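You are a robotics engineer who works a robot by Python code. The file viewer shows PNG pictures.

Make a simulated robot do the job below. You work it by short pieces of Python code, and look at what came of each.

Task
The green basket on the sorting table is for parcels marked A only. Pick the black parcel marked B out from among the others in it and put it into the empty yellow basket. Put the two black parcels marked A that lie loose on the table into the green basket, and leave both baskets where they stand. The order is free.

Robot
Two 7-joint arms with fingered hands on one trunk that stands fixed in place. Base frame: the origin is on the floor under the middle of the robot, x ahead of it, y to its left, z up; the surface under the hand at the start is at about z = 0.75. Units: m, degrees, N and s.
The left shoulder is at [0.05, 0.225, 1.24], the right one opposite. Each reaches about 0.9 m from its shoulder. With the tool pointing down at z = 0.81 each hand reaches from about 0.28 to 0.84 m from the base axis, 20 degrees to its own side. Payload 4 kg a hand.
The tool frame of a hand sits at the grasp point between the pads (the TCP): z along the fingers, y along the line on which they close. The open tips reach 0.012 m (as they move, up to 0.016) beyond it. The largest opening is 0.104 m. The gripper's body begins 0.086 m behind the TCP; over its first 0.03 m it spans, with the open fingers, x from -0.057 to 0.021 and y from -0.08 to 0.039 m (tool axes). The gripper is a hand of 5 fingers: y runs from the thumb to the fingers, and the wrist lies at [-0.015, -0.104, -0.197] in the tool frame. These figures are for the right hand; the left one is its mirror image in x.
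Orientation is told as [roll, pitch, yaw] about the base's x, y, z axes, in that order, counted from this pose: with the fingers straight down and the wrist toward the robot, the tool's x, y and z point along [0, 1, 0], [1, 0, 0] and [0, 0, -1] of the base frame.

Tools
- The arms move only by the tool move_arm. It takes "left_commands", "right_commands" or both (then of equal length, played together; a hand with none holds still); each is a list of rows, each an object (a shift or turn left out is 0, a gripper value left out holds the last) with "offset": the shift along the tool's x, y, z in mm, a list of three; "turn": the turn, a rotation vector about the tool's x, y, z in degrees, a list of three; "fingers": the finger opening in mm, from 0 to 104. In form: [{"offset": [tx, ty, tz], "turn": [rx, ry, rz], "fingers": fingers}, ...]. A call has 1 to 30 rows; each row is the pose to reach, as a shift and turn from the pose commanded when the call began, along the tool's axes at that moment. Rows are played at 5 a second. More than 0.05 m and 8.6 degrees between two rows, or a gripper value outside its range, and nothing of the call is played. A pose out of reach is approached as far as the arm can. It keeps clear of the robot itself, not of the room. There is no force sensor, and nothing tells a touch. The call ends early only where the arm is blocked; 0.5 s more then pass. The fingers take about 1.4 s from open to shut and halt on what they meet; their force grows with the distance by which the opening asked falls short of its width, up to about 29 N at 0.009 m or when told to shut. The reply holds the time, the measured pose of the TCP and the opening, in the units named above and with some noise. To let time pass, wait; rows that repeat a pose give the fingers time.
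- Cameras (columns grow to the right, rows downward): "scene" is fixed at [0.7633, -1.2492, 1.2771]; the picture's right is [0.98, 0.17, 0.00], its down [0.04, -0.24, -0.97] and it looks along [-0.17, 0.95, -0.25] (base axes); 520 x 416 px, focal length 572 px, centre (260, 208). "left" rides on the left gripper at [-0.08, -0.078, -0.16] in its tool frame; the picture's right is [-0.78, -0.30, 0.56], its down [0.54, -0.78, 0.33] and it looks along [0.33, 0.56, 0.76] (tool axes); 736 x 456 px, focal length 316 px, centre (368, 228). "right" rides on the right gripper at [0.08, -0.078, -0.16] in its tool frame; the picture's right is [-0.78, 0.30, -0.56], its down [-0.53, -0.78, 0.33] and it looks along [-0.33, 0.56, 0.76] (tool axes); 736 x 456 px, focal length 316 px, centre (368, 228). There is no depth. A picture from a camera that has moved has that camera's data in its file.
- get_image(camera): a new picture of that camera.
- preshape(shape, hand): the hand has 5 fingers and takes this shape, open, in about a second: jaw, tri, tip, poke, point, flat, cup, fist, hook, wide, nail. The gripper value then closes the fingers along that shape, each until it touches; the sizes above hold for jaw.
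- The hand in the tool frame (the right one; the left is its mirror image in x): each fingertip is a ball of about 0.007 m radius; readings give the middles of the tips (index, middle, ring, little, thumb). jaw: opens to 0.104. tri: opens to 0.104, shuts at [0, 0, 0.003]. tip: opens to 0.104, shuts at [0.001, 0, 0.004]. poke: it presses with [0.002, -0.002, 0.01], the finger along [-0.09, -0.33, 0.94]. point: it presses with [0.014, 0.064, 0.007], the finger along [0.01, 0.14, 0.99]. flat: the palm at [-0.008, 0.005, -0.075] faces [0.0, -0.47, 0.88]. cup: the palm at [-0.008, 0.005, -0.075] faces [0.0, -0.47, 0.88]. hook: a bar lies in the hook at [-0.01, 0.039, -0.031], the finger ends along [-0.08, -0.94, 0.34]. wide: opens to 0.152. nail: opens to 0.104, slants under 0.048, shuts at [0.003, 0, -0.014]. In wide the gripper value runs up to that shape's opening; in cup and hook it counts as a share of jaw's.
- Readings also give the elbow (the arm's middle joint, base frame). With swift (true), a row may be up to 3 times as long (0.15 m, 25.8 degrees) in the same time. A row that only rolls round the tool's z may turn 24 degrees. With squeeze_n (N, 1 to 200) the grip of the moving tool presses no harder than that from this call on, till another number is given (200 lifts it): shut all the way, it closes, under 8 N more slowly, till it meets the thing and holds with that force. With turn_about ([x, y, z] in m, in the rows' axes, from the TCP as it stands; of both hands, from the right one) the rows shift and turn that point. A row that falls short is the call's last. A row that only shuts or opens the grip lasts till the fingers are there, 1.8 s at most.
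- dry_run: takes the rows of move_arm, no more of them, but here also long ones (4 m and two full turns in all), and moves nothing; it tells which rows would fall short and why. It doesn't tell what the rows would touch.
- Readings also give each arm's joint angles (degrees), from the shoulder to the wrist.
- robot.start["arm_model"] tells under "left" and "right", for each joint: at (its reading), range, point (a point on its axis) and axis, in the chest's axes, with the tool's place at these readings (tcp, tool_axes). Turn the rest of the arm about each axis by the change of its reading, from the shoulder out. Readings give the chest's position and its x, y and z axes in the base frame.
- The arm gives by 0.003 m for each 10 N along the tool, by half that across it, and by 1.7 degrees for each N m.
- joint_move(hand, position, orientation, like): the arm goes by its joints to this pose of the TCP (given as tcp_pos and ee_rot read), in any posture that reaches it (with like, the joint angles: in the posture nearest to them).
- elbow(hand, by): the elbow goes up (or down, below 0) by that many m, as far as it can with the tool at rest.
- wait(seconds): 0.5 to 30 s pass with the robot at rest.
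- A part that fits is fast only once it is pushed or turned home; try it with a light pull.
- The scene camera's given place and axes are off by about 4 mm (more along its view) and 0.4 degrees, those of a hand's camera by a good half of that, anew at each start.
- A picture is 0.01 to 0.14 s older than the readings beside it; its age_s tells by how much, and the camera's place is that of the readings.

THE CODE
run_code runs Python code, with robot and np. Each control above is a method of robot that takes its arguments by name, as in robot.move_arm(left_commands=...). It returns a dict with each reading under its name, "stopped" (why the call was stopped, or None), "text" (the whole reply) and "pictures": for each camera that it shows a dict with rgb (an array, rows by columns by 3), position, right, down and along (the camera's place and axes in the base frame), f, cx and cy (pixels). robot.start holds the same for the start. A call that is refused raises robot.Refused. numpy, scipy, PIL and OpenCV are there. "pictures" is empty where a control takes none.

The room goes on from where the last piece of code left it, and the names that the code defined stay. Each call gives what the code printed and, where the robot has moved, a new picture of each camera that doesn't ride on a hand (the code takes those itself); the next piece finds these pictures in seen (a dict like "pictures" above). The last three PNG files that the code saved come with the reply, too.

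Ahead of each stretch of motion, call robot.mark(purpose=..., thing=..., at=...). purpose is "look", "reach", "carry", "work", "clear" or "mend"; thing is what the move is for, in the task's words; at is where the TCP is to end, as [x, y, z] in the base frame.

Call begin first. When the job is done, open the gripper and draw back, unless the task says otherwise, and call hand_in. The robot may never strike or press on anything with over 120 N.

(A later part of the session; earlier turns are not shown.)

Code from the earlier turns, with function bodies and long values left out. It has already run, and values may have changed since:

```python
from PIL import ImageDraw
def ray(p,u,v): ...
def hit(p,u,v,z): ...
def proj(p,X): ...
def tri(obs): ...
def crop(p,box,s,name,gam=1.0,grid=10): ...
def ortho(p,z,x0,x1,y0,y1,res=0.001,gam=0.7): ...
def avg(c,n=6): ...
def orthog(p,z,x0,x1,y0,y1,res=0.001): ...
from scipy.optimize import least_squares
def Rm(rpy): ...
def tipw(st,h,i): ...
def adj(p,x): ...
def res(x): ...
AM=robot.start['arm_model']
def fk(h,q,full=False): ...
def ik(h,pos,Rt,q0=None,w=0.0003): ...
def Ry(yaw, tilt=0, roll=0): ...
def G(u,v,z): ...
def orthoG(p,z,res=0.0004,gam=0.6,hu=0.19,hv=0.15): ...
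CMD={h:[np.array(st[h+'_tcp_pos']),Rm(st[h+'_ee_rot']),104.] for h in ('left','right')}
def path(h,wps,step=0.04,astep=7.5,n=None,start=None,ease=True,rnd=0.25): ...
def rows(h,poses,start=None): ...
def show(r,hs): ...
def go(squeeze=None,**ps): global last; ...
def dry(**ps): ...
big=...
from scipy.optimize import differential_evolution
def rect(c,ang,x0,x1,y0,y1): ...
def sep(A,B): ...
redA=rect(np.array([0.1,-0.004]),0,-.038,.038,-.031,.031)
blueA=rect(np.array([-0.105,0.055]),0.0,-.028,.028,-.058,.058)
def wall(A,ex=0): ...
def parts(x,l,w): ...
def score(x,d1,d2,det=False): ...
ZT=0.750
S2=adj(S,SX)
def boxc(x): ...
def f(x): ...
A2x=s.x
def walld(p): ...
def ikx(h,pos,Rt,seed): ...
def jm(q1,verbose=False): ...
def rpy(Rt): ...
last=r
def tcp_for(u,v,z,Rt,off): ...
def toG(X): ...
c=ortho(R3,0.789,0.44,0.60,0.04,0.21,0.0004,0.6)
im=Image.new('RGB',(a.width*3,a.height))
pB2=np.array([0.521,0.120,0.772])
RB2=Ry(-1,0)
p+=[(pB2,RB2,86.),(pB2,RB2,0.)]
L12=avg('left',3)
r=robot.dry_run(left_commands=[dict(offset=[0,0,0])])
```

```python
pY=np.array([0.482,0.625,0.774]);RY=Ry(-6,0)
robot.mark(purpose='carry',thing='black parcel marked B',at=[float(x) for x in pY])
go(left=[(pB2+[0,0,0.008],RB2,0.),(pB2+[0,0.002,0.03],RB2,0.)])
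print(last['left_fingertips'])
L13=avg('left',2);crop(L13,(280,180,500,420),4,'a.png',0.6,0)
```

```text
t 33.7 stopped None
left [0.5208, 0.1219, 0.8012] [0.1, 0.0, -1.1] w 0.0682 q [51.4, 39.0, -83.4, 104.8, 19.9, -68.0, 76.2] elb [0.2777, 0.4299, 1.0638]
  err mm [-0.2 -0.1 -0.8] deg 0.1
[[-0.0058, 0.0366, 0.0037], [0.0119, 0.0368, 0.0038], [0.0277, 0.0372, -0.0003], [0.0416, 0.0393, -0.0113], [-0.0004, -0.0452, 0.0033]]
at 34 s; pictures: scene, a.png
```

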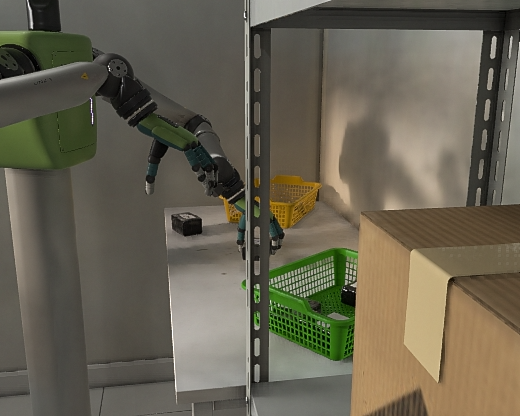

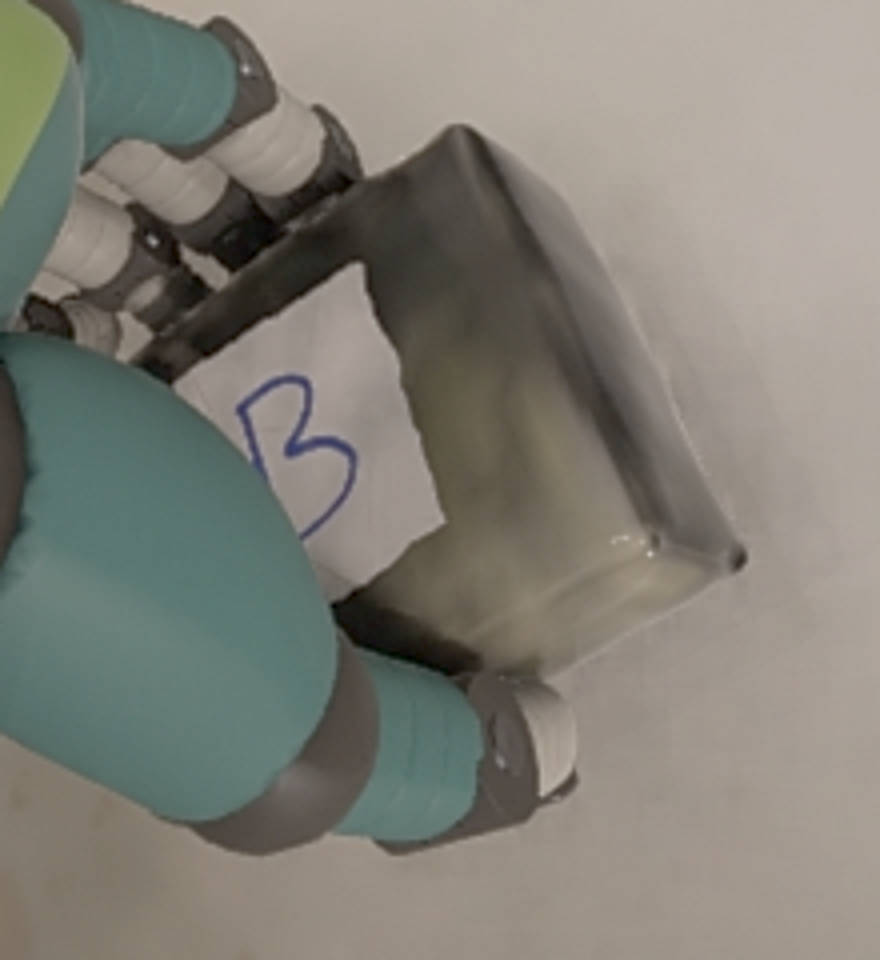

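```python
p=path('left',[([0.513,0.24,0.885],Ry(-2,0),0),([0.495,0.46,0.915],Ry(-4,0),0),(pY+[0,-0.02,0.105],RY,0),(pY+[0,0,0.04],RY,0),(pY+[0,0,0.004],RY,0)],step=0.04)
p+=[(pY,RY,0.)]
print(len(p));print(np.array([x[0] for x in p]))
r=robot.dry_run(left_commands=rows('left',p));print(r['text'].split('\n')[0])
if 'every row is in reach' in r['text']:
    go(left=p)
    L14=avg('left',3);big(L14,'a.png');crop(robot.get_image(camera='scene')['pictures']['scene'],(160,130,360,265),6,'b.png',0.7,0)
```

```text
19
[[0.5202 0.1354 0.8152]
 [0.5184 0.1633 0.8406]
 [0.5163 0.1933 0.8634]
 [0.514  0.2267 0.8808]
 [0.5113 0.263  0.8906]
 [0.5084 0.2998 0.8984]
 [0.5054 0.3369 0.9048]
 [0.5023 0.3742 0.9098]
 [0.4991 0.4117 0.9132]
 [0.4959 0.4492 0.9149]
 [0.4925 0.4868 0.9137]
 [0.4888 0.524  0.9087]
 [0.4852 0.5606 0.9001]
 [0.4823 0.5954 0.8861]
 [0.482  0.6169 0.8563]
 [0.482  0.6248 0.8195]
 [0.482  0.625  0.7912]
 [0.482  0.625  0.778 ]
 [0.482  0.625  0.774 ]]
every row is in reach
t 37.7 stopped None
left [0.4815, 0.6243, 0.7745] [0.2, 0.1, -6.0] w 0.0679 q [42.6, 75.2, -78.4, 63.0, 130.2, -22.7, -49.4] elb [0.1245, 0.5583, 1.1653]
  err mm [-0.5 -0.7  0.5] deg 0.2
at 38 s; pictures: scene, a.png, b.png
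```

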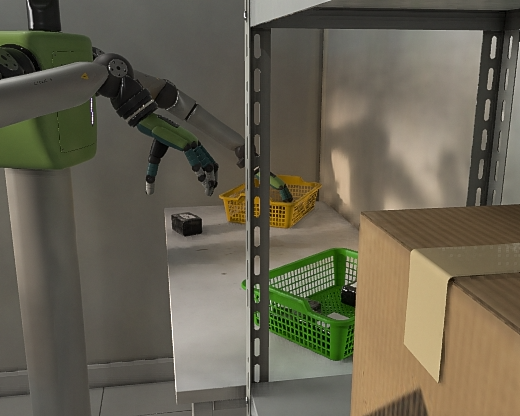

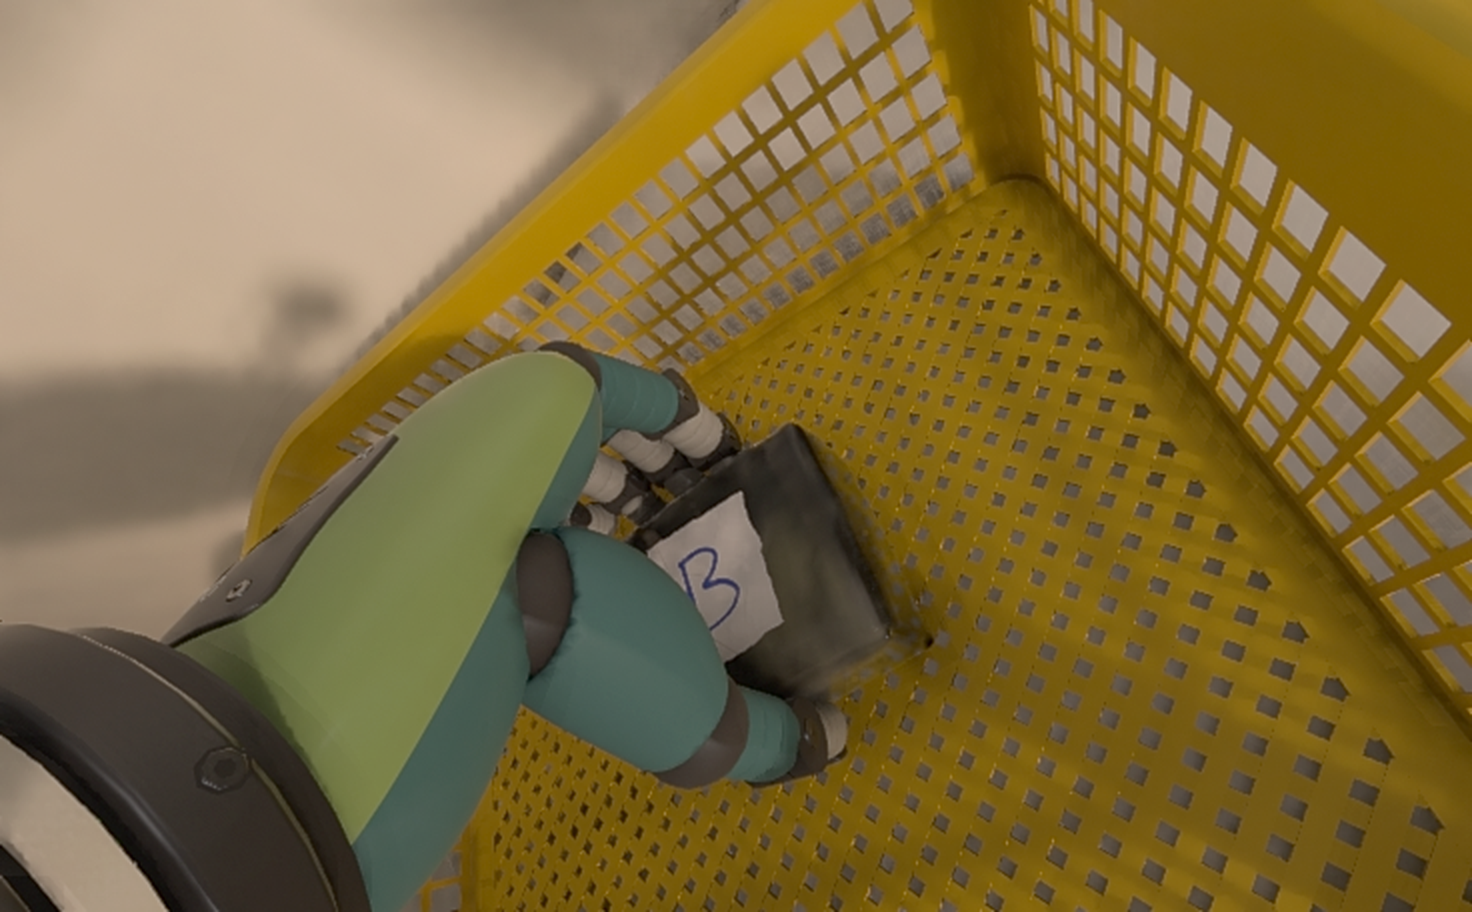

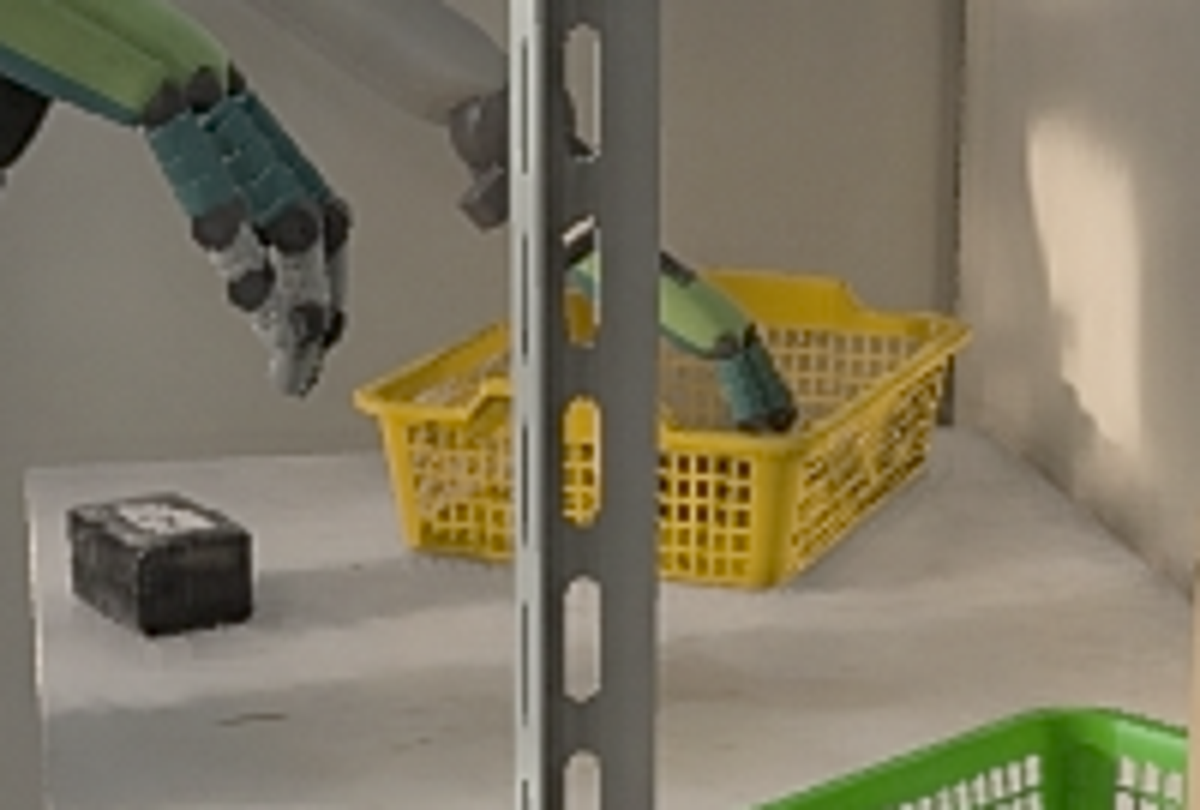

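```python
def plan2(yawA=-48.3,tilt=10):
    RA2=Ry(yawA,tilt); pA2=np.array([0.24,0.405,0.776]); pA2[:2]+=-0.009*RA2[:2,0]
    Rl2=Ry(-34.4,tilt); pl2=tcp_for(0.014,-0.033,0.779,Rl2,-0.009)
    return pA2,RA2,pl2,Rl2
pA2,RA2,pl2,Rl2=plan2()
seq=[(pY+[0,0,0.06],RY,88),(pY+[-0.02,-0.02,0.125],Ry(-9,1),88),([0.34,0.50,0.915],Ry(-32,6),100),(pA2+[0,0,0.09],RA2,104),(pA2,RA2,104),(pA2+[0,0,0.08],RA2,0),([0.45,0.17,0.90],Ry(-42,10),0),(pl2+[0,0,0.1],Rl2,0),(pl2,Rl2,0)]
r=robot.dry_run(left_commands=rows('left',seq));print(r['text'])
```

```text
left hand would fall short: row 5 (row 5: joint 3, 5 at its end (1 is at the shoulder); short by 0.008 m and 0.0 degrees; another posture of the arm reaches the last pose)
left fingertips at the last pose, as now bent (base frame): [[0.736, -0.143, 0.781], [0.746, -0.129, 0.781], [0.754, -0.116, 0.785], [0.765, -0.105, 0.798], [0.672, -0.093, 0.768]]
at 38 s; pictures: scene
```

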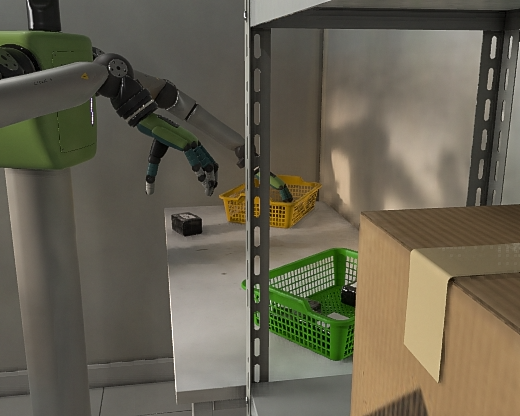

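```python
rng=np.random.default_rng(0)
lo,hi=np.array(AM['left']['range']).T
def sols(pos,Rt,n=120):
    S_=[]
    for i in range(n):
        q,e1,e2=ik('left',np.array(pos),Rt,rng.uniform(lo,hi),w=0.00005)
        if e1<0.5 and e2<0.3:
            el=fk('left',q,True)[2][3]
            S_.append((q,el,min((q-lo).min(),(hi-q).min())))
    return S_
S_=sols(pA2,RA2,100)
S_.sort(key=lambda s:(s[0][1]>90,s[0][5]>0,s[0][0]))
for q,el,m in S_[::2]: print(q,el.round(2),m)
```

```text
[-65.  55.  25. 111. 117. -35. -89.] [-0.12  0.52  1.14] 1.0
[-42.  24.  37. 111.  86. -72. -79.] [-0.15  0.38  1.  ] 24.0
[-41.  24.  37. 111.  86. -72. -79.] [-0.14  0.38  0.99] 25.0
[-35.  17.  42. 111.  80. -82. -81.] [-0.13  0.34  0.96] 31.0
[ -21.    4.   54.  111.   67. -101.  -86.] [-0.06  0.27  0.91] 14.0
[  70.   12.  135.  111.  -60. -109.  172.] [0.36 0.31 1.11] 0.0
[ 87.  31. 147. 111. -78. -86. 163.] [0.34 0.41 1.21] 0.0
[ 133.   77.  147.  111. -120.  -33.  172.] [0.11 0.57 1.27] 0.0
[ 133.   77.  147.  111. -120.  -33.  172.] [0.11 0.57 1.27] 0.0
[ 133.   77.  147.  111. -120.  -33.  172.] [0.11 0.57 1.27] 0.0
[-66.  56.  25. 111. -61.  34.  90.] [-0.12  0.52  1.15] 0.0
[-57.  44.  28. 111. -77.  48.  98.] [-0.15  0.47  1.09] 9.0
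[-50.  36.  31. 111. -84.  57. 100.] [-0.15  0.44  1.05] 16.0
[  -8.   -4.   65.  111. -125.  115.   86.] [0.01 0.22 0.89] 0.0
[  -8.   -4.   65.  111. -125.  115.   86.] [0.01 0.22 0.89] 0.0
[ 87.  31. 147. 111. 102.  86. -17.] [0.34 0.41 1.21] 0.0
[ 87.  31. 147. 111. 102.  86. -17.] [0.34 0.41 1.21] 0.0
[ 87.  31. 147. 111. 102.  86. -17.] [0.34 0.41 1.21] 0.0
[133.  77. 147. 111.  60.  33.  -7.] [0.11 0.57 1.27] 0.0
[133.  77. 147. 111.  60.  33.  -7.] [0.11 0.57 1.27] 0.0
[164.  82. 122. 111.  46.  26.   3.] [0.07 0.57 1.27] 6.0
[170.  83. 117. 111.  44.  26.   4.] [0.06 0.57 1.26] 0.0
[ -48.  104.  -32.  111. -120.  -34.  172.] [0.12 0.57 1.28] 0.0
[ -48.  104.  -32.  111. -120.  -34.  172.] [0.12 0.57 1.28] 0.0
[   7.   96.  -78.  111. -141.  -24. -172.] [0.05 0.58 1.26] 0.0
[  12.   96.  -83.  111. -143.  -24. -171.] [0.05 0.58 1.26] 1.0
[  33.   96. -102.  111. -149.  -23. -166.] [0.04 0.58 1.25] 6.0
[  40.   97. -108.  111. -151.  -22. -164.] [0.03 0.57 1.25] 8.0
[  57.   98. -124.  111. -159.  -21. -157.] [0.02 0.57 1.25] 5.0
[  66.   99. -131.  111. -164.  -21. -153.] [0.01 0.57 1.24] 0.0
[  66.   99. -131.  111. -164.  -21. -153.] [0.01 0.57 1.24] 0.0
[-66. 115. -25. 111.  75.  45. -16.] [0.19 0.55 1.28] 0.0
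[-20.  98. -54. 111.  47.  27.   1.] [0.07 0.57 1.27] 33.0
[ 11.  96. -82. 111.  37.  24.   9.] [0.05 0.58 1.26] 33.0
[ 29.  96. -99. 111.  32.  23.  13.] [0.04 0.58 1.25] 33.0
[  51.   97. -118.  111.   24.   21.   20.] [0.02 0.57 1.25] 29.0
[  67.   99. -132.  111.   15.   20.   28.] [0.01 0.57 1.24] 15.0
[  87.  103. -147.  111.   -5.   20.   45.] [-0.02  0.57  1.23] 0.0
[  87.  103. -147.  111.   -5.   20.   45.] [-0.02  0.57  1.23] 0.0
[  87.  103. -147.  111.   -5.   20.   45.] [-0.02  0.57  1.23] 0.0
at 38 s; pictures: none, as the robot has not moved
```

```python
p=[(pY,RY,90.)]
p+=path('left',[(pY+[0,0,0.06],RY,92),(pY+[-0.025,-0.02,0.155],Ry(-8,0),104)],start=p[-1],step=0.042)
robot.mark(purpose='clear',thing='black parcel marked B',at=[float(x) for x in p[-1][0]])
go(left=p)
L15=avg('left',3);big(L15,'a.png')
q0=np.array(last['left_joint angles'])
for seed in ([-43,28,49,123,91,-81,-65],[-35,17,50,123,80,-90,-70],[-55,40,40,123,100,-60,-70]):
    q1,e1,e2=ikx('left',pA2+[0,0,0.115],RA2,seed);print(q1,e1,e2,jm(q1,True))
```

```text
t 40.3 stopped None
left [0.4567, 0.6059, 0.9309] [0.3, 0.0, -8.2] w 0.1002 q [53.1, 93.4, -74.4, 86.5, 109.8, -33.9, -26.1] elb [0.0548, 0.5746, 1.2423]
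  err mm [-0.3  0.9  1.9] deg 0.4
    [0.457 0.606 0.931] elb [0.05 0.58 1.25] wr [0.36 0.63 1.13] z [ 0.  0. -1.]
    [0.483 0.515 0.917] elb [0.08 0.57 1.22] wr [0.4  0.57 1.11] z [-0.02 -0.04 -1.  ]
    [0.49  0.431 0.906] elb [0.1  0.57 1.18] wr [0.42 0.52 1.1 ] z [-0.03 -0.09 -1.  ]
    [0.483 0.362 0.901] elb [0.11 0.56 1.15] wr [0.42 0.48 1.08] z [-0.03 -0.16 -0.99]
    [0.467 0.312 0.901] elb [0.1  0.54 1.1 ] wr [0.42 0.45 1.07] z [-0.02 -0.23 -0.97]
    [0.447 0.283 0.905] elb [0.08 0.53 1.06] wr [0.4  0.43 1.07] z [ 0.01 -0.29 -0.96]
    [0.423 0.276 0.907] elb [0.05 0.51 1.03] wr [0.37 0.43 1.06] z [ 0.05 -0.34 -0.94]
    [0.393 0.289 0.906] elb [0.01 0.48 1.01] wr [0.33 0.45 1.05] z [ 0.1  -0.35 -0.93]
    [0.354 0.317 0.901] elb [-0.04  0.46  0.99] wr [0.28 0.47 1.05] z [ 0.14 -0.32 -0.94]
    [0.302 0.356 0.894] elb [-0.1   0.43  1.  ] wr [0.22 0.49 1.05] z [ 0.15 -0.25 -0.96]
    [0.234 0.399 0.892] elb [-0.15  0.4   1.01] wr [0.15 0.51 1.07] z [ 0.12 -0.13 -0.98]
[-44.  27.  50. 125.  92. -81. -65.] 0.0 0.0 dev 0.230 len 0.59/0.31 low 0.892
    [0.457 0.606 0.931] elb [0.05 0.58 1.25] wr [0.36 0.63 1.13] z [ 0.  0. -1.]
    [0.488 0.509 0.922] elb [0.09 0.57 1.22] wr [0.4  0.57 1.12] z [-0.02 -0.04 -1.  ]
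    [0.499 0.422 0.917] elb [0.11 0.57 1.18] wr [0.43 0.51 1.11] z [-0.02 -0.09 -1.  ]
    [0.495 0.351 0.918] elb [0.12 0.55 1.14] wr [0.44 0.47 1.1 ] z [-0.02 -0.15 -0.99]
    [0.482 0.302 0.924] elb [0.12 0.54 1.09] wr [0.43 0.44 1.1 ] z [ 0.01 -0.21 -0.98]
    [0.464 0.276 0.931] elb [0.1  0.52 1.05] wr [0.42 0.42 1.09] z [ 0.04 -0.27 -0.96]
    [0.441 0.273 0.934] elb [0.07 0.49 1.01] wr [0.39 0.43 1.09] z [ 0.09 -0.32 -0.94]
    [0.412 0.289 0.931] elb [0.03 0.46 0.98] wr [0.35 0.45 1.08] z [ 0.14 -0.33 -0.94]
    [0.37  0.321 0.92 ] elb [-0.01  0.43  0.96] wr [0.3  0.47 1.07] z [ 0.17 -0.3  -0.94]
    [0.313 0.361 0.905] elb [-0.07  0.4   0.96] wr [0.23 0.49 1.06] z [ 0.18 -0.22 -0.96]
    [0.236 0.402 0.892] elb [-0.12  0.36  0.97] wr [0.15 0.51 1.07] z [ 0.13 -0.12 -0.98]
[-34.  20.  53. 125.  86. -93. -65.] 0.0 0.0 dev 0.249 len 0.62/0.30 low 0.892
    [0.457 0.606 0.931] elb [0.05 0.58 1.25] wr [0.36 0.63 1.13] z [ 0.  0. -1.]
    [0.475 0.525 0.911] elb [0.08 0.57 1.22] wr [0.39 0.58 1.11] z [-0.02 -0.03 -1.  ]
    [0.477 0.45  0.893] elb [0.09 0.57 1.19] wr [0.4  0.53 1.09] z [-0.04 -0.09 -1.  ]
    [0.466 0.385 0.88 ] elb [0.09 0.56 1.16] wr [0.4  0.49 1.07] z [-0.04 -0.15 -0.99]
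    [0.447 0.336 0.873] elb [0.08 0.55 1.13] wr [0.39 0.46 1.05] z [-0.04 -0.22 -0.97]
    [0.423 0.306 0.872] elb [0.06 0.54 1.09] wr [0.37 0.45 1.04] z [-0.02 -0.29 -0.96]
    [0.396 0.295 0.873] elb [0.03 0.53 1.07] wr [0.34 0.45 1.03] z [ 0.01 -0.33 -0.94]
    [0.365 0.302 0.874] elb [-0.02  0.52  1.06] wr [0.31 0.46 1.02] z [ 0.05 -0.35 -0.94]
    [0.329 0.325 0.876] elb [-0.07  0.5   1.05] wr [0.26 0.47 1.03] z [ 0.09 -0.32 -0.94]
    [0.285 0.358 0.88 ] elb [-0.12  0.48  1.07] wr [0.21 0.49 1.04] z [ 0.11 -0.25 -0.96]
    [0.232 0.398 0.89 ] elb [-0.17  0.46  1.1 ] wr [0.15 0.51 1.07] z [ 0.11 -0.13 -0.99]
[-60.  39.  48. 125. 101. -63. -67.] 0.0 0.0 dev 0.200 len 0.55/0.31 low 0.872
at 40 s; pictures: scene, a.png
```

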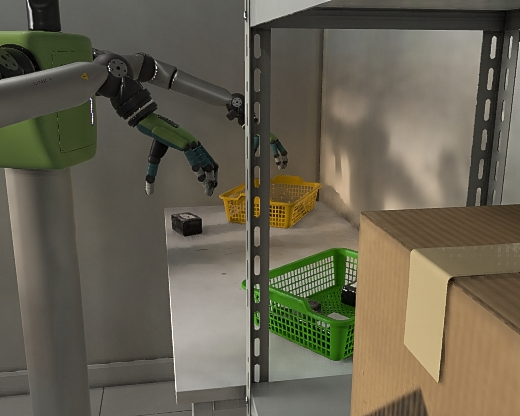

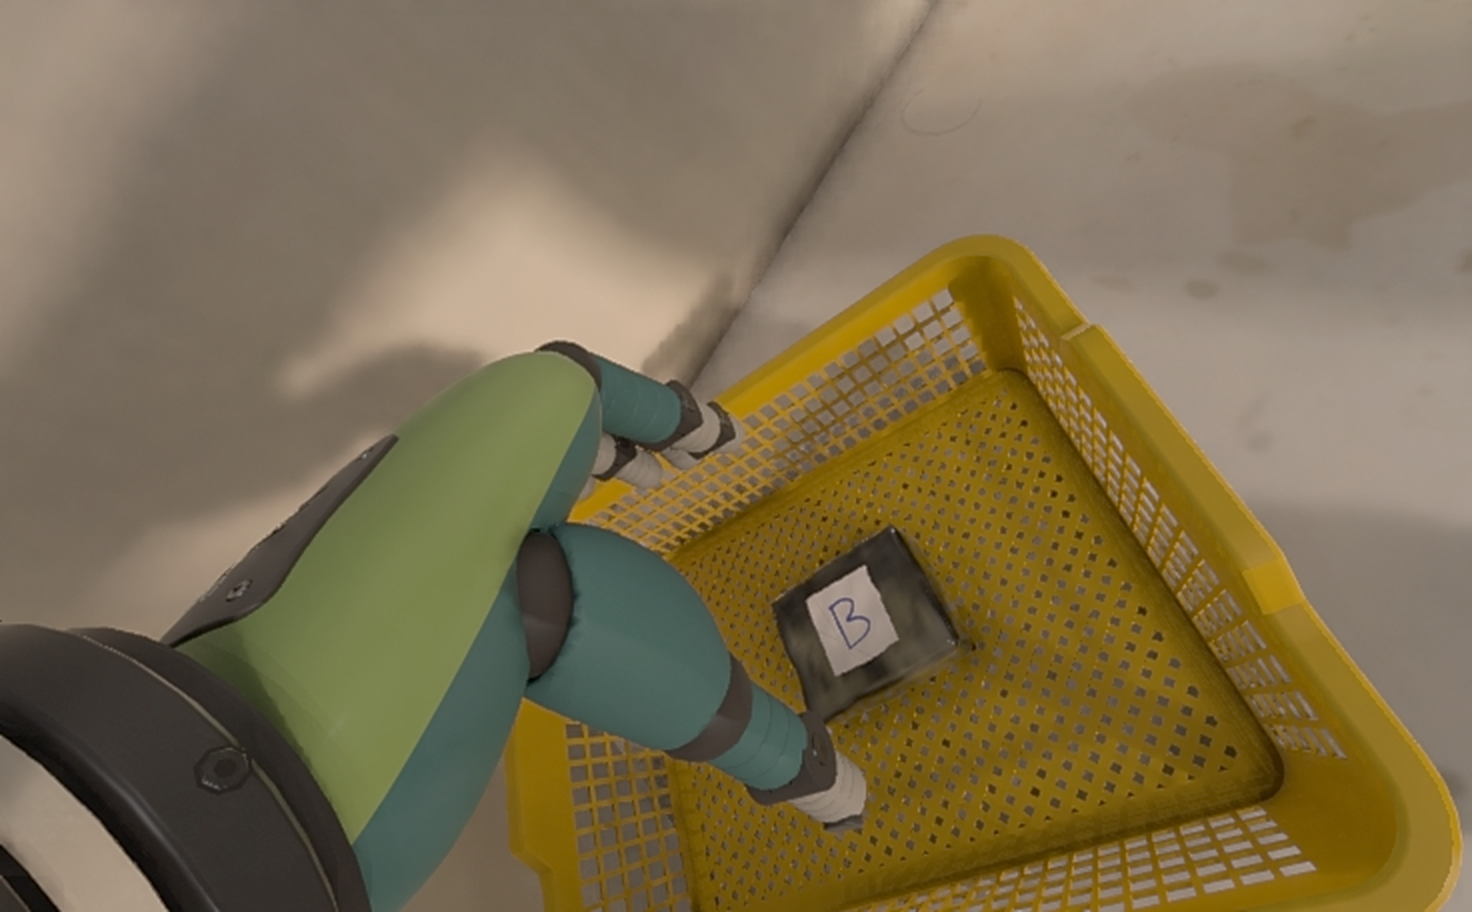

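```python
out=[]
hov=pA2+[0,0,0.10]
p00=CMD['left'][0]
for fr in (0.35,0.5,0.65,0.8,1.0):
  for dz in (0.93,):
    pos=p00+(hov-p00)*fr; pos[2]=dz
    for fy in (fr*0.6,fr):
      Rt=Ry(-8-40.3*fy,10*fy)
      for q1s in (-45,-30,-15,0):
        for q2s in (35,50,65):
          q1,e1,e2=ikx('left',pos,Rt,[q1s,q2s,10,105,85,-55,-40])
          if e1>1 or q1[1]>62 or q1[5]>-35: continue
          X=np.array([fk('left',q0+(q1-q0)*t)[0] for t in np.linspace(0,1,15)])
          ln=np.linalg.norm(np.diff(X,axis=0),axis=1).sum()+np.linalg.norm(X[-1]-hov)
          out.append((round(ln,3),fr,round(fy,2),pos.round(3),q1,jm(q1),fk('left',q1,True)[2][3].round(2)))
out.sort(key=lambda k:k[0])
seenfr={}
for o in out:
    k=(o[1],o[2]); seenfr[k]=seenfr.get(k,0)+1
    if seenfr[k] in (1,6): print(o)
```

```text
(np.float64(0.531), 0.35, 0.35, array([0.379, 0.533, 0.93 ]), array([-41.,  59.,  44., 105.,  89., -59., -34.]), 'dev 0.144 len 0.32/0.11 low 0.920', array([-0.05,  0.53,  1.1 ]))
(np.float64(0.535), 0.35, 0.21, array([0.379, 0.533, 0.93 ]), array([-41.,  59.,  44., 107.,  83., -59., -25.]), 'dev 0.146 len 0.33/0.10 low 0.920', array([-0.05,  0.53,  1.1 ]))
(np.float64(0.549), 0.5, 0.5, array([0.345, 0.502, 0.93 ]), array([-45.,  54.,  48., 111.,  91., -62., -40.]), 'dev 0.164 len 0.38/0.15 low 0.916', array([-0.08,  0.52,  1.09]))
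(np.float64(0.552), 0.35, 0.35, array([0.379, 0.533, 0.93 ]), array([-32.,  54.,  42., 105.,  84., -67., -35.]), 'dev 0.157 len 0.35/0.11 low 0.928', array([-0.04,  0.52,  1.07]))
(np.float64(0.557), 0.5, 0.3, array([0.345, 0.502, 0.93 ]), array([-46.,  53.,  48., 115.,  84., -60., -28.]), 'dev 0.168 len 0.40/0.15 low 0.914', array([-0.08,  0.51,  1.09]))
(np.float64(0.561), 0.35, 0.21, array([0.379, 0.533, 0.93 ]), array([-32.,  53.,  42., 107.,  78., -67., -27.]), 'dev 0.163 len 0.36/0.11 low 0.925', array([-0.04,  0.51,  1.06]))
(np.float64(0.563), 0.65, 0.65, array([0.312, 0.471, 0.93 ]), array([-49.,  49.,  51., 117.,  95., -64., -46.]), 'dev 0.180 len 0.44/0.20 low 0.913', array([-0.11,  0.5 ,  1.09]))
(np.float64(0.576), 0.5, 0.5, array([0.345, 0.502, 0.93 ]), array([-34.,  47.,  46., 111.,  85., -72., -41.]), 'dev 0.182 len 0.42/0.15 low 0.926', array([-0.07,  0.49,  1.04]))
(np.float64(0.576), 0.65, 0.39, array([0.312, 0.471, 0.93 ]), array([-51.,  47.,  51., 122.,  85., -61., -31.]), 'dev 0.189 len 0.46/0.20 low 0.907', array([-0.12,  0.49,  1.09]))
(np.float64(0.577), 0.8, 0.8, array([0.278, 0.44 , 0.93 ]), array([-53.,  44.,  53., 122.,  98., -66., -53.]), 'dev 0.195 len 0.49/0.24 low 0.906', array([-0.13,  0.48,  1.09]))
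(np.float64(0.583), 0.5, 0.3, array([0.345, 0.502, 0.93 ]), array([-37.,  48.,  47., 115.,  79., -69., -29.]), 'dev 0.183 len 0.42/0.15 low 0.925', array([-0.07,  0.49,  1.05]))
(np.float64(0.584), 0.65, 0.65, array([0.312, 0.471, 0.93 ]), array([-41.,  44.,  50., 117.,  90., -72., -46.]), 'dev 0.194 len 0.46/0.20 low 0.920', array([-0.1 ,  0.48,  1.05]))
(np.float64(0.598), 0.8, 0.8, array([0.278, 0.44 , 0.93 ]), array([-44.,  38.,  52., 122.,  93., -75., -52.]), 'dev 0.210 len 0.52/0.24 low 0.915', array([-0.13,  0.45,  1.04]))
(np.float64(0.599), 0.65, 0.39, array([0.312, 0.471, 0.93 ]), array([-42.,  42.,  50., 122.,  81., -70., -33.]), 'dev 0.202 len 0.48/0.20 low 0.917', array([-0.11,  0.47,  1.05]))
(np.float64(0.6), 0.8, 0.48, array([0.278, 0.44 , 0.93 ]), array([-53.,  41.,  53., 128.,  85., -64., -36.]), 'dev 0.207 len 0.52/0.24 low 0.904', array([-0.15,  0.47,  1.08]))
(np.float64(0.615), 1.0, 1.0, array([0.233, 0.399, 0.93 ]), array([-58.,  37.,  55., 128., 102., -69., -62.]), 'dev 0.213 len 0.56/0.30 low 0.897', array([-0.17,  0.45,  1.09]))
(np.float64(0.619), 0.8, 0.48, array([0.278, 0.44 , 0.93 ]), array([-47.,  37.,  53., 128.,  83., -70., -37.]), 'dev 0.219 len 0.54/0.24 low 0.912', array([-0.14,  0.45,  1.05]))
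(np.float64(0.63), 1.0, 1.0, array([0.233, 0.399, 0.93 ]), array([-50.,  33.,  55., 128.,  98., -78., -60.]), 'dev 0.222 len 0.58/0.30 low 0.908', array([-0.16,  0.43,  1.05]))
(np.float64(0.64), 1.0, 0.6, array([0.233, 0.399, 0.93 ]), array([-62.,  35.,  55., 136.,  89., -60., -43.]), 'dev 0.220 len 0.58/0.30 low 0.892', array([-0.19,  0.44,  1.1 ]))
(np.float64(0.664), 1.0, 0.6, array([0.233, 0.399, 0.93 ]), array([-53.,  29.,  55., 136.,  86., -71., -43.]), 'dev 0.235 len 0.61/0.31 low 0.903', array([-0.18,  0.41,  1.05]))
at 40 s; pictures: none, as the robot has not moved
```

```python
def test(seq): 
    t=robot.dry_run(left_commands=rows('left',seq))['text'].split('\n')[0]; return t[:170]
for tilt,roll in ((10,0),(5,0),(0,0),(10,-8),(10,8),(15,0),(8,-14)):
    RA=Ry(-48.3,tilt,roll);Rl=Ry(-34.4,tilt,roll)
    seq=[([0.34,0.50,0.915],Ry(-32,tilt*.6,roll*.6),100),(pA2+[0,0,0.09],RA,104),(pA2,RA,104),(pA2+[0,0,0.08],RA,0),([0.45,0.17,0.90],Ry(-42,tilt,roll),0),(pl2+[0,0,0.1],Rl,0),(pl2,Rl,0)]
    print(tilt,roll,test(seq))
for via in ([0.40,0.44,0.90],[0.36,0.38,0.87],[0.27,0.53,0.9]):
  for yv in (-8,-45):
    seq=[(via,Ry(yv,5),100),(pA2+[0,0,0.09],RA2,104),(pA2,RA2,104),(pA2+[0,0,0.08],RA2,0),([0.45,0.17,0.90],Ry(-42,10),0),(pl2+[0,0,0.1],Rl2,0),(pl2,Rl2,0)]
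    print(via,yv,test(seq))
RA=Ry(41.7,10)
seq=[([0.34,0.50,0.915],Ry(20,6),100),(pA2+[0,0,0.09],RA,104),(pA2,RA,104),(pA2+[0,0,0.08],RA,0),([0.45,0.17,0.90],Ry(0,10),0),(pl2+[0,0,0.1],Rl2,0),(pl2,Rl2,0)]
print('cross',test(seq))
A1r=rect(np.array([-0.082,-0.050]),-0.115,-.052,.052,-.03,.03)
def sc1(x,d,det=False):
    b,t,f_,r_=parts(x,*d)
    c=[wall(b,.003),wall(t,.005),wall(f_,.005),r_*2]+[sep(o,k) for o in (redA,blueA,A1r) for k in (b,t,f_)]
    return np.round(c,4) if det else -min(c)
for d,bd in (((0.093,0.062),[(-.03,.08),(-.07,.03),(-0.9,0.9),(-.015,.015),(5,13)]),((0.062,0.093),[(-.03,.08),(-.07,.03),(-0.9,0.9),(-.01,.0),(5,11)])):
    s=differential_evolution(sc1,bd,args=(d,),seed=0,maxiter=80,popsize=12,tol=1e-4,polish=False);print(d,-s.fun,s.x,sc1(s.x,d,True))
```

```text
10 0 left hand would fall short: row 3 (row 3: joint 3, 5 at its end (1 is at the shoulder); short by 0.008 m and 0.0 degrees; another posture of the arm reaches the last pose
5 0 every row is in reach
0 0 left hand would fall short: row 7 (row 7: the arm is stretched; short by 0.033 m and 0.0 degrees; no clear posture reaches the last pose from here)
10 -8 left hand would fall short: row 3 (row 3: joint 3, 5 at its end (1 is at the shoulder); short by 0.005 m and 0.0 degrees; another posture of the arm reaches the last pose
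10 8 left hand would fall short: row 3, 6, 7 (row 3: joint 3, 5 at its end (1 is at the shoulder); short by 0.016 m and 0.0 degrees; another posture of the arm reaches the las
15 0 left hand would fall short: row 3, 6, 7 (row 3: joint 3, 5 at its end (1 is at the shoulder); short by 0.024 m and 0.0 degrees; another posture of the arm reaches the las
8 -14 left hand would fall short: row 7 (row 7: the arm is stretched; short by 0.014 m and 0.0 degrees; no clear posture reaches the last pose from here)
[0.4, 0.44, 0.9] -8 every row is in reach
[0.4, 0.44, 0.9] -45 left hand would fall short: row 3 (row 3: joint 3, 5 at its end (1 is at the shoulder); short by 0.008 m and 0.0 degrees; another posture of the arm reaches the last pose
[0.36, 0.38, 0.87] -8 every row is in reach
[0.36, 0.38, 0.87] -45 left hand would fall short: row 3 (row 3: joint 3, 5 at its end (1 is at the shoulder); short by 0.008 m and 0.0 degrees; another posture of the arm reaches the last pose
[0.27, 0.53, 0.9] -8 left hand would fall short: row 3 (row 3: joint 3, 5 at its end (1 is at the shoulder); short by 0.008 m and 0.0 degrees; another posture of the arm reaches the last pose
[0.27, 0.53, 0.9] -45 left hand would fall short: row 3 (row 3: joint 3, 5 at its end (1 is at the shoulder); short by 0.008 m and 0.0 degrees; another posture of the arm reaches the last pose
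cross left hand would fall short: row 2, 4, 5 (row 2: joint 4 at its end (1 is at the shoulder); short by 0.049 m and 7.0 degrees; another posture of the arm reaches the last p
(0.093, 0.062) -0.0019949455666141702 [ 0.0175 -0.058   0.     -0.0096  5.3045] [ 0.015  -0.002   0.079   0.0312 -0.002   0.054   0.0041  0.048   0.086
  0.0709 -0.002   0.0329  0.0208]
(0.062, 0.093) 0.008463102028880284 [ 0.0125 -0.0321 -0.018  -0.01   10.999 ] [0.0249 0.0085 0.0912 0.0085 0.0177 0.0514 0.0085 0.059  0.0752 0.0663
 0.0085 0.0254 0.0426]
at 40 s; pictures: scene
```

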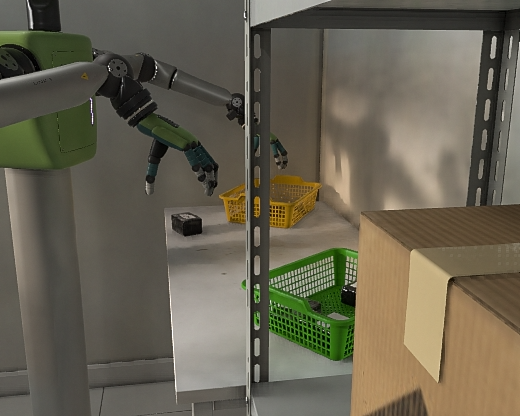

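```python
hov=pA2+[0,0,0.09]
rest=[(pA2,RA2,104),(pA2+[0,0,0.08],RA2,0),([0.45,0.17,0.90],Ry(-42,10),0),(pl2+[0,0,0.1],Rl2,0),(pl2,Rl2,0)]
cands={}
for via,yv in (([0.40,0.44,0.915],-8),([0.385,0.46,0.92],-8),([0.37,0.48,0.92],-8),([0.385,0.46,0.92],-18),([0.36,0.44,0.91],-12)):
    p=path('left',[(via,Ry(yv,3),104),(hov,RA2,104)],step=0.04,astep=7)
    cands[(tuple(via),yv)]=p
    print(via,yv,len(p),test(p+rest))
```

```text
[0.4, 0.44, 0.915] -8 12 every row is in reach
[0.385, 0.46, 0.92] -8 12 every row is in reach
[0.37, 0.48, 0.92] -8 12 every row is in reach
[0.385, 0.46, 0.92] -18 11 left hand would fall short: row 12 (row 12: joint 3, 5 at its end (1 is at the shoulder); short by 0.006 m and 0.0 degrees; another posture of the arm reaches the last po
[0.36, 0.44, 0.91] -12 12 every row is in reach
at 40 s; pictures: scene
```

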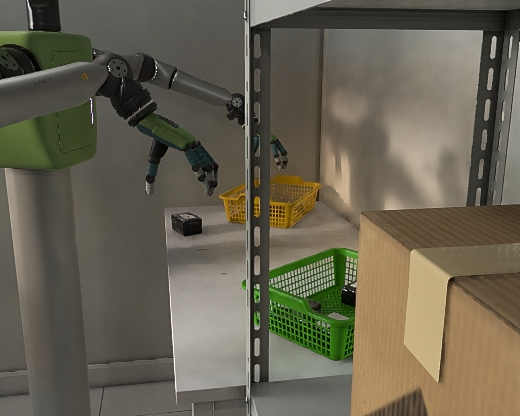

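```python
robot.mark(purpose='reach',thing='loose black parcel marked A (near one)',at=[float(x) for x in pA2])
go(left=cands[((0.385,0.46,0.92),-8)])
L16=avg('left',4);big(L16,'a.png')
ortho(L16,0.797,0.15,0.35,0.30,0.50,0.0003,0.6).save('b.png')
crop(robot.get_image(camera='scene')['pictures']['scene'],(110,110,290,265),6,'c.png',0.7,0)
```

```text
t 43.1 stopped None
left [0.2341, 0.3985, 0.8643] [0.1, -10.3, -48.2] w 0.1003 q [84.8, 119.4, -127.7, 122.2, 132.3, -30.0, -90.9] elb [-0.1084, 0.5383, 1.2426]
  err mm [ 0.8 -0.5 -1.7] deg 0.3
at 43 s; pictures: scene, a.png, b.png, c.png
```

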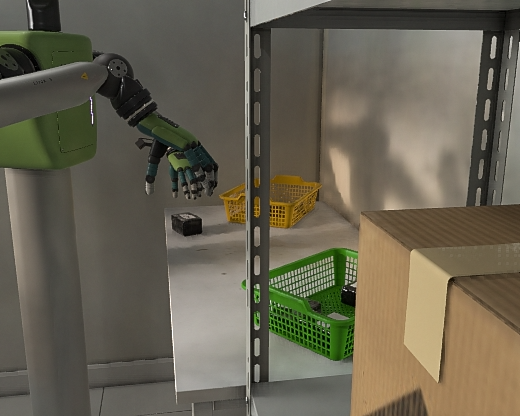

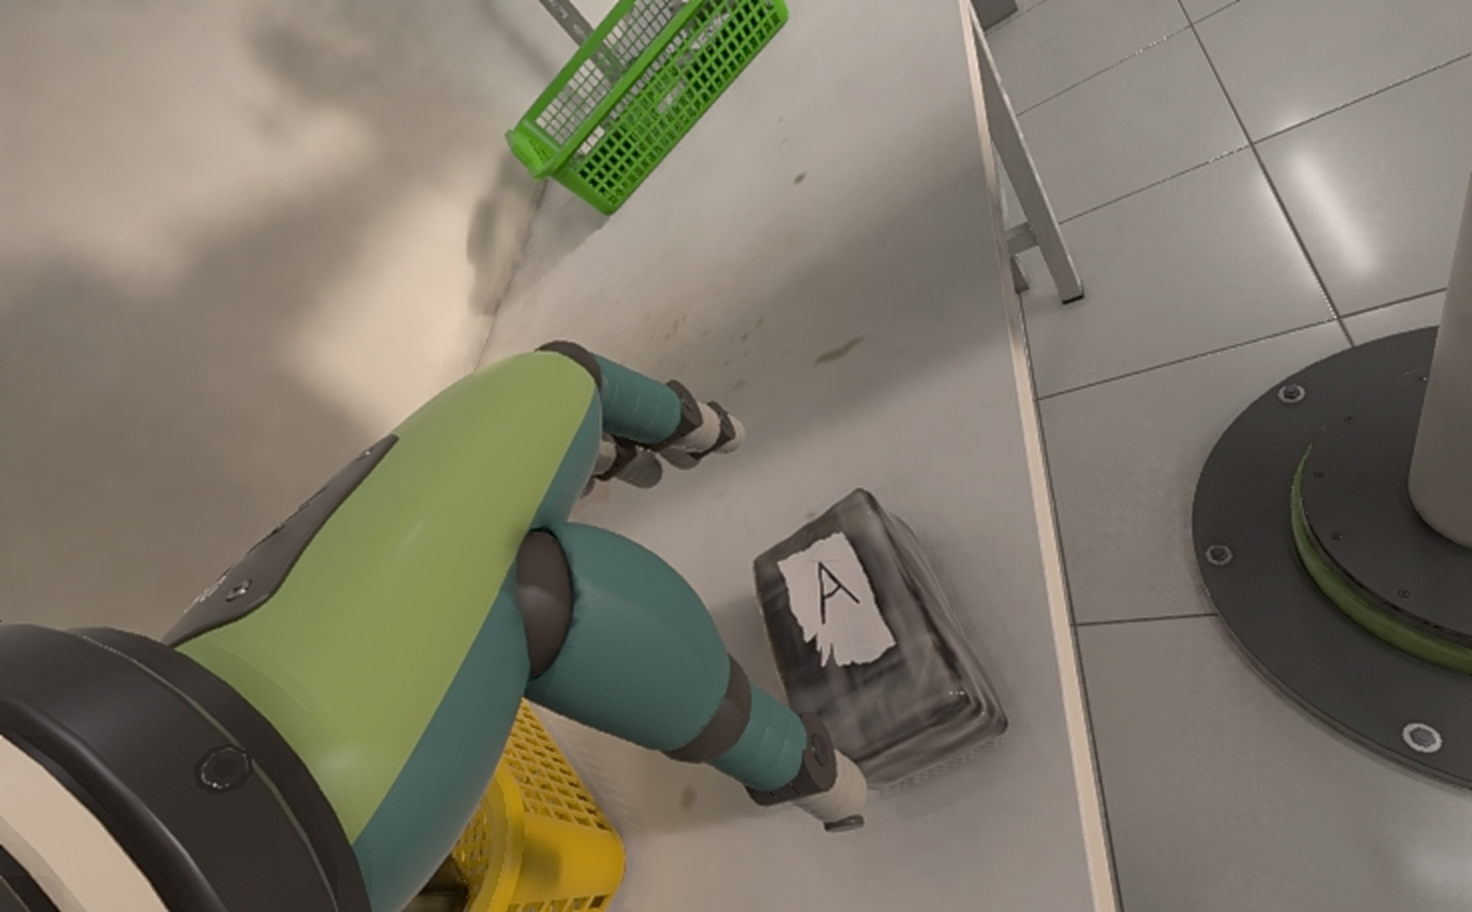

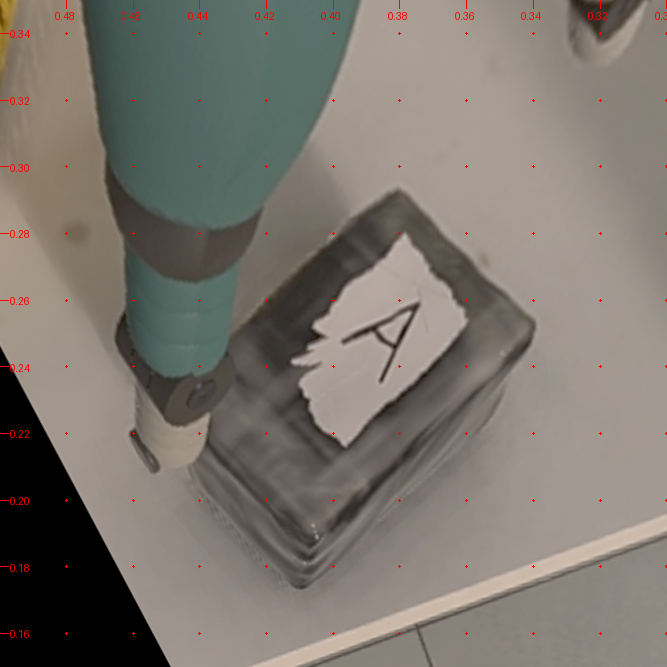

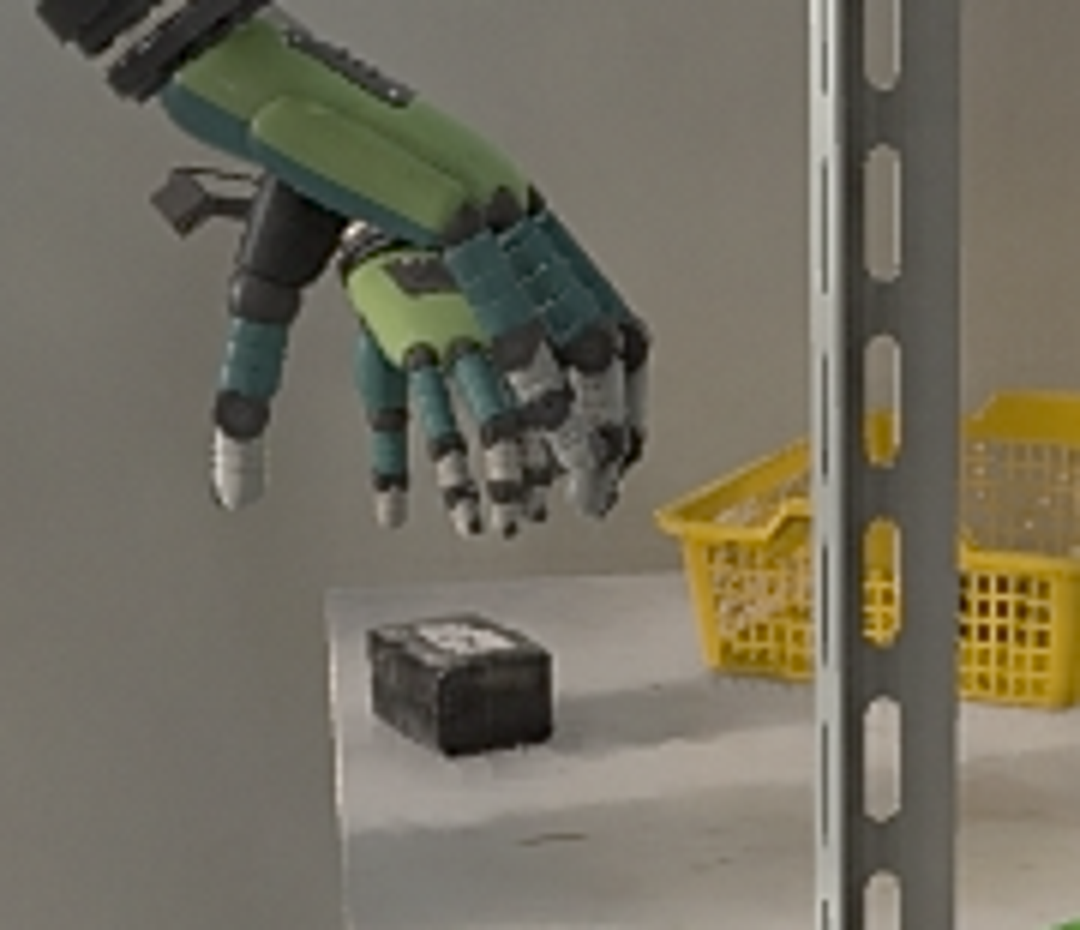

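```python
crop(L16,(365,235,515,405),6,'a.png',0.6)
print(last['left_fingertips'])
obs=[(3,1,L16,(483,348)),(0,1,L16,(431,244)),(1,1,L16,(377,279.5)),(3,0,L16,(503,366))]
def f2(x):
    c=boxc(x);h=x[5]
    o=[(np.r_[c[3],ZT],(172,228.8)),(np.r_[c[0],ZT],(183.8,236.8)),(np.r_[c[1],ZT],(202.3,233.3)),(np.r_[c[3],ZT+h],(171,215.3)),(np.r_[c[0],ZT+h],(183.5,221.5)),(np.r_[c[1],ZT+h],(202,219)),(np.r_[c[2],ZT+h],(189,212.3))]
    S3=adj(S2,np.r_[x[6:9],0,0,0])
    return np.concatenate([(proj(S3,X)-uv)*2 for X,uv in o]+[proj(p,np.r_[c[i],ZT+h*t])-uv for i,t,p,uv in obs]+[x[6:9]/np.radians(.1)])
s=least_squares(f2,np.r_[A2x,0,0,0]);print(s.x,np.degrees(s.x[2]),s.fun.round(1))
A2y=s.x
im=crop(L16,(365,235,515,405),6,'a.png',0.6);d=ImageDraw.Draw(im)
c=boxc(s.x[:6])
for z in (ZT,ZT+s.x[5]):
    q=[(proj(L16,np.r_[k,z])-[365,235])*6 for k in c];d.line([tuple(k) for k in q+q[:1]],fill=(0,255,0))
im.save('a.png')
```

```text
[[-0.0055, 0.0537, 0.0039], [0.0109, 0.0591, 0.0037], [0.0281, 0.059, 0.0], [0.0427, 0.0567, -0.019], [0.0001, -0.0593, 0.0021]]
Traceback (most recent call last):
  File "code41", line 10, in <module>
    s=least_squares(f2,np.r_[A2x,0,0,0]);print(s.x,np.degrees(s.x[2]),s.fun.round(1))
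  File "code41", line 6, in f2
    c=boxc(x);h=x[5]
  File "code18", line 8, in boxc
    cx,cy,a,l,w,h=x
    ^^^^^^^^^^^^^
ValueError: too many values to unpack (expected 6)
at 43 s; pictures: a.png
```

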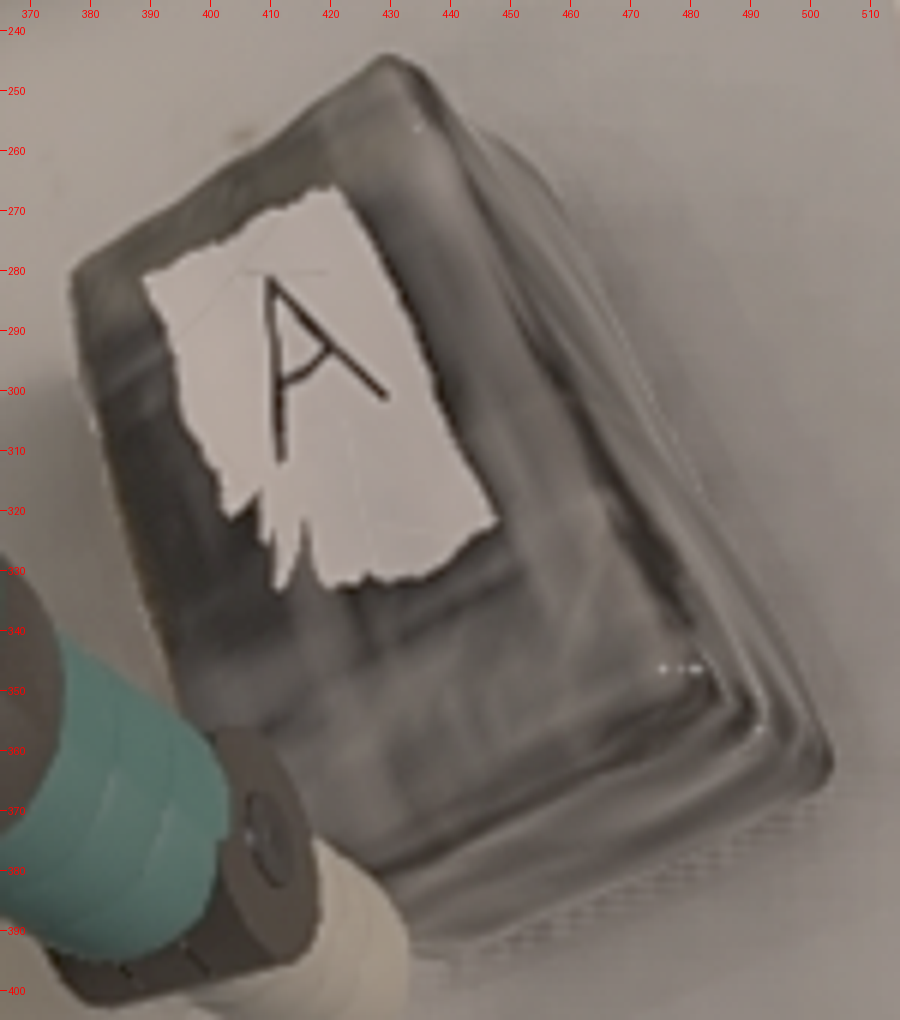

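```python
obs=[(3,1,L16,(484,349)),(0,1,L16,(431,243)),(1,1,L16,(376,279.5)),(3,0,L16,(505.5,364.5)),(0,0,L16,(452,259))]
def f2(x):
    c=boxc(x[:6]);h=x[5]
    o=[(np.r_[c[3],ZT],(172,228.8)),(np.r_[c[0],ZT],(183.8,236.8)),(np.r_[c[1],ZT],(202.3,233.3)),(np.r_[c[3],ZT+h],(171,215.3)),(np.r_[c[0],ZT+h],(183.5,221.5)),(np.r_[c[1],ZT+h],(202,219)),(np.r_[c[2],ZT+h],(189,212.3))]
    S3=adj(S2,np.r_[x[6:9],0,0,0])
    return np.concatenate([(proj(S3,X)-uv)*2 for X,uv in o]+[proj(p,np.r_[c[i],ZT+h*t])-uv for i,t,p,uv in obs]+[x[6:9]/np.radians(.1)])
s=least_squares(f2,np.r_[A2x,0,0,0]);print(s.x,np.degrees(s.x[2]),s.fun.round(1))
A2y=s.x
im=crop(L16,(365,235,515,405),6,'a.png',0.6);d=ImageDraw.Draw(im)
c=boxc(s.x[:6])
for z in (ZT,ZT+s.x[5]):
    q=[(proj(L16,np.r_[k,z])-[365,235])*6 for k in c];d.line([tuple(k) for k in q+q[:1]],fill=(0,255,0))
im.save('a.png')
```

```text
[ 0.2435  0.3924  0.7495  0.0961  0.0618  0.0443 -0.0024 -0.001   0.0001] 42.9424499668634 [-1.6 -0.2  1.4 -0.7  0.8 -0.5 -0.8 -0.2  0.9  1.7  0.6  0.5 -1.2  0.1
 -0.7  1.2  0.5 -1.1 -0.8 -1.5 -0.2 -1.6  1.7  3.3 -1.4 -0.6  0. ]
at 43 s; pictures: a.png
```

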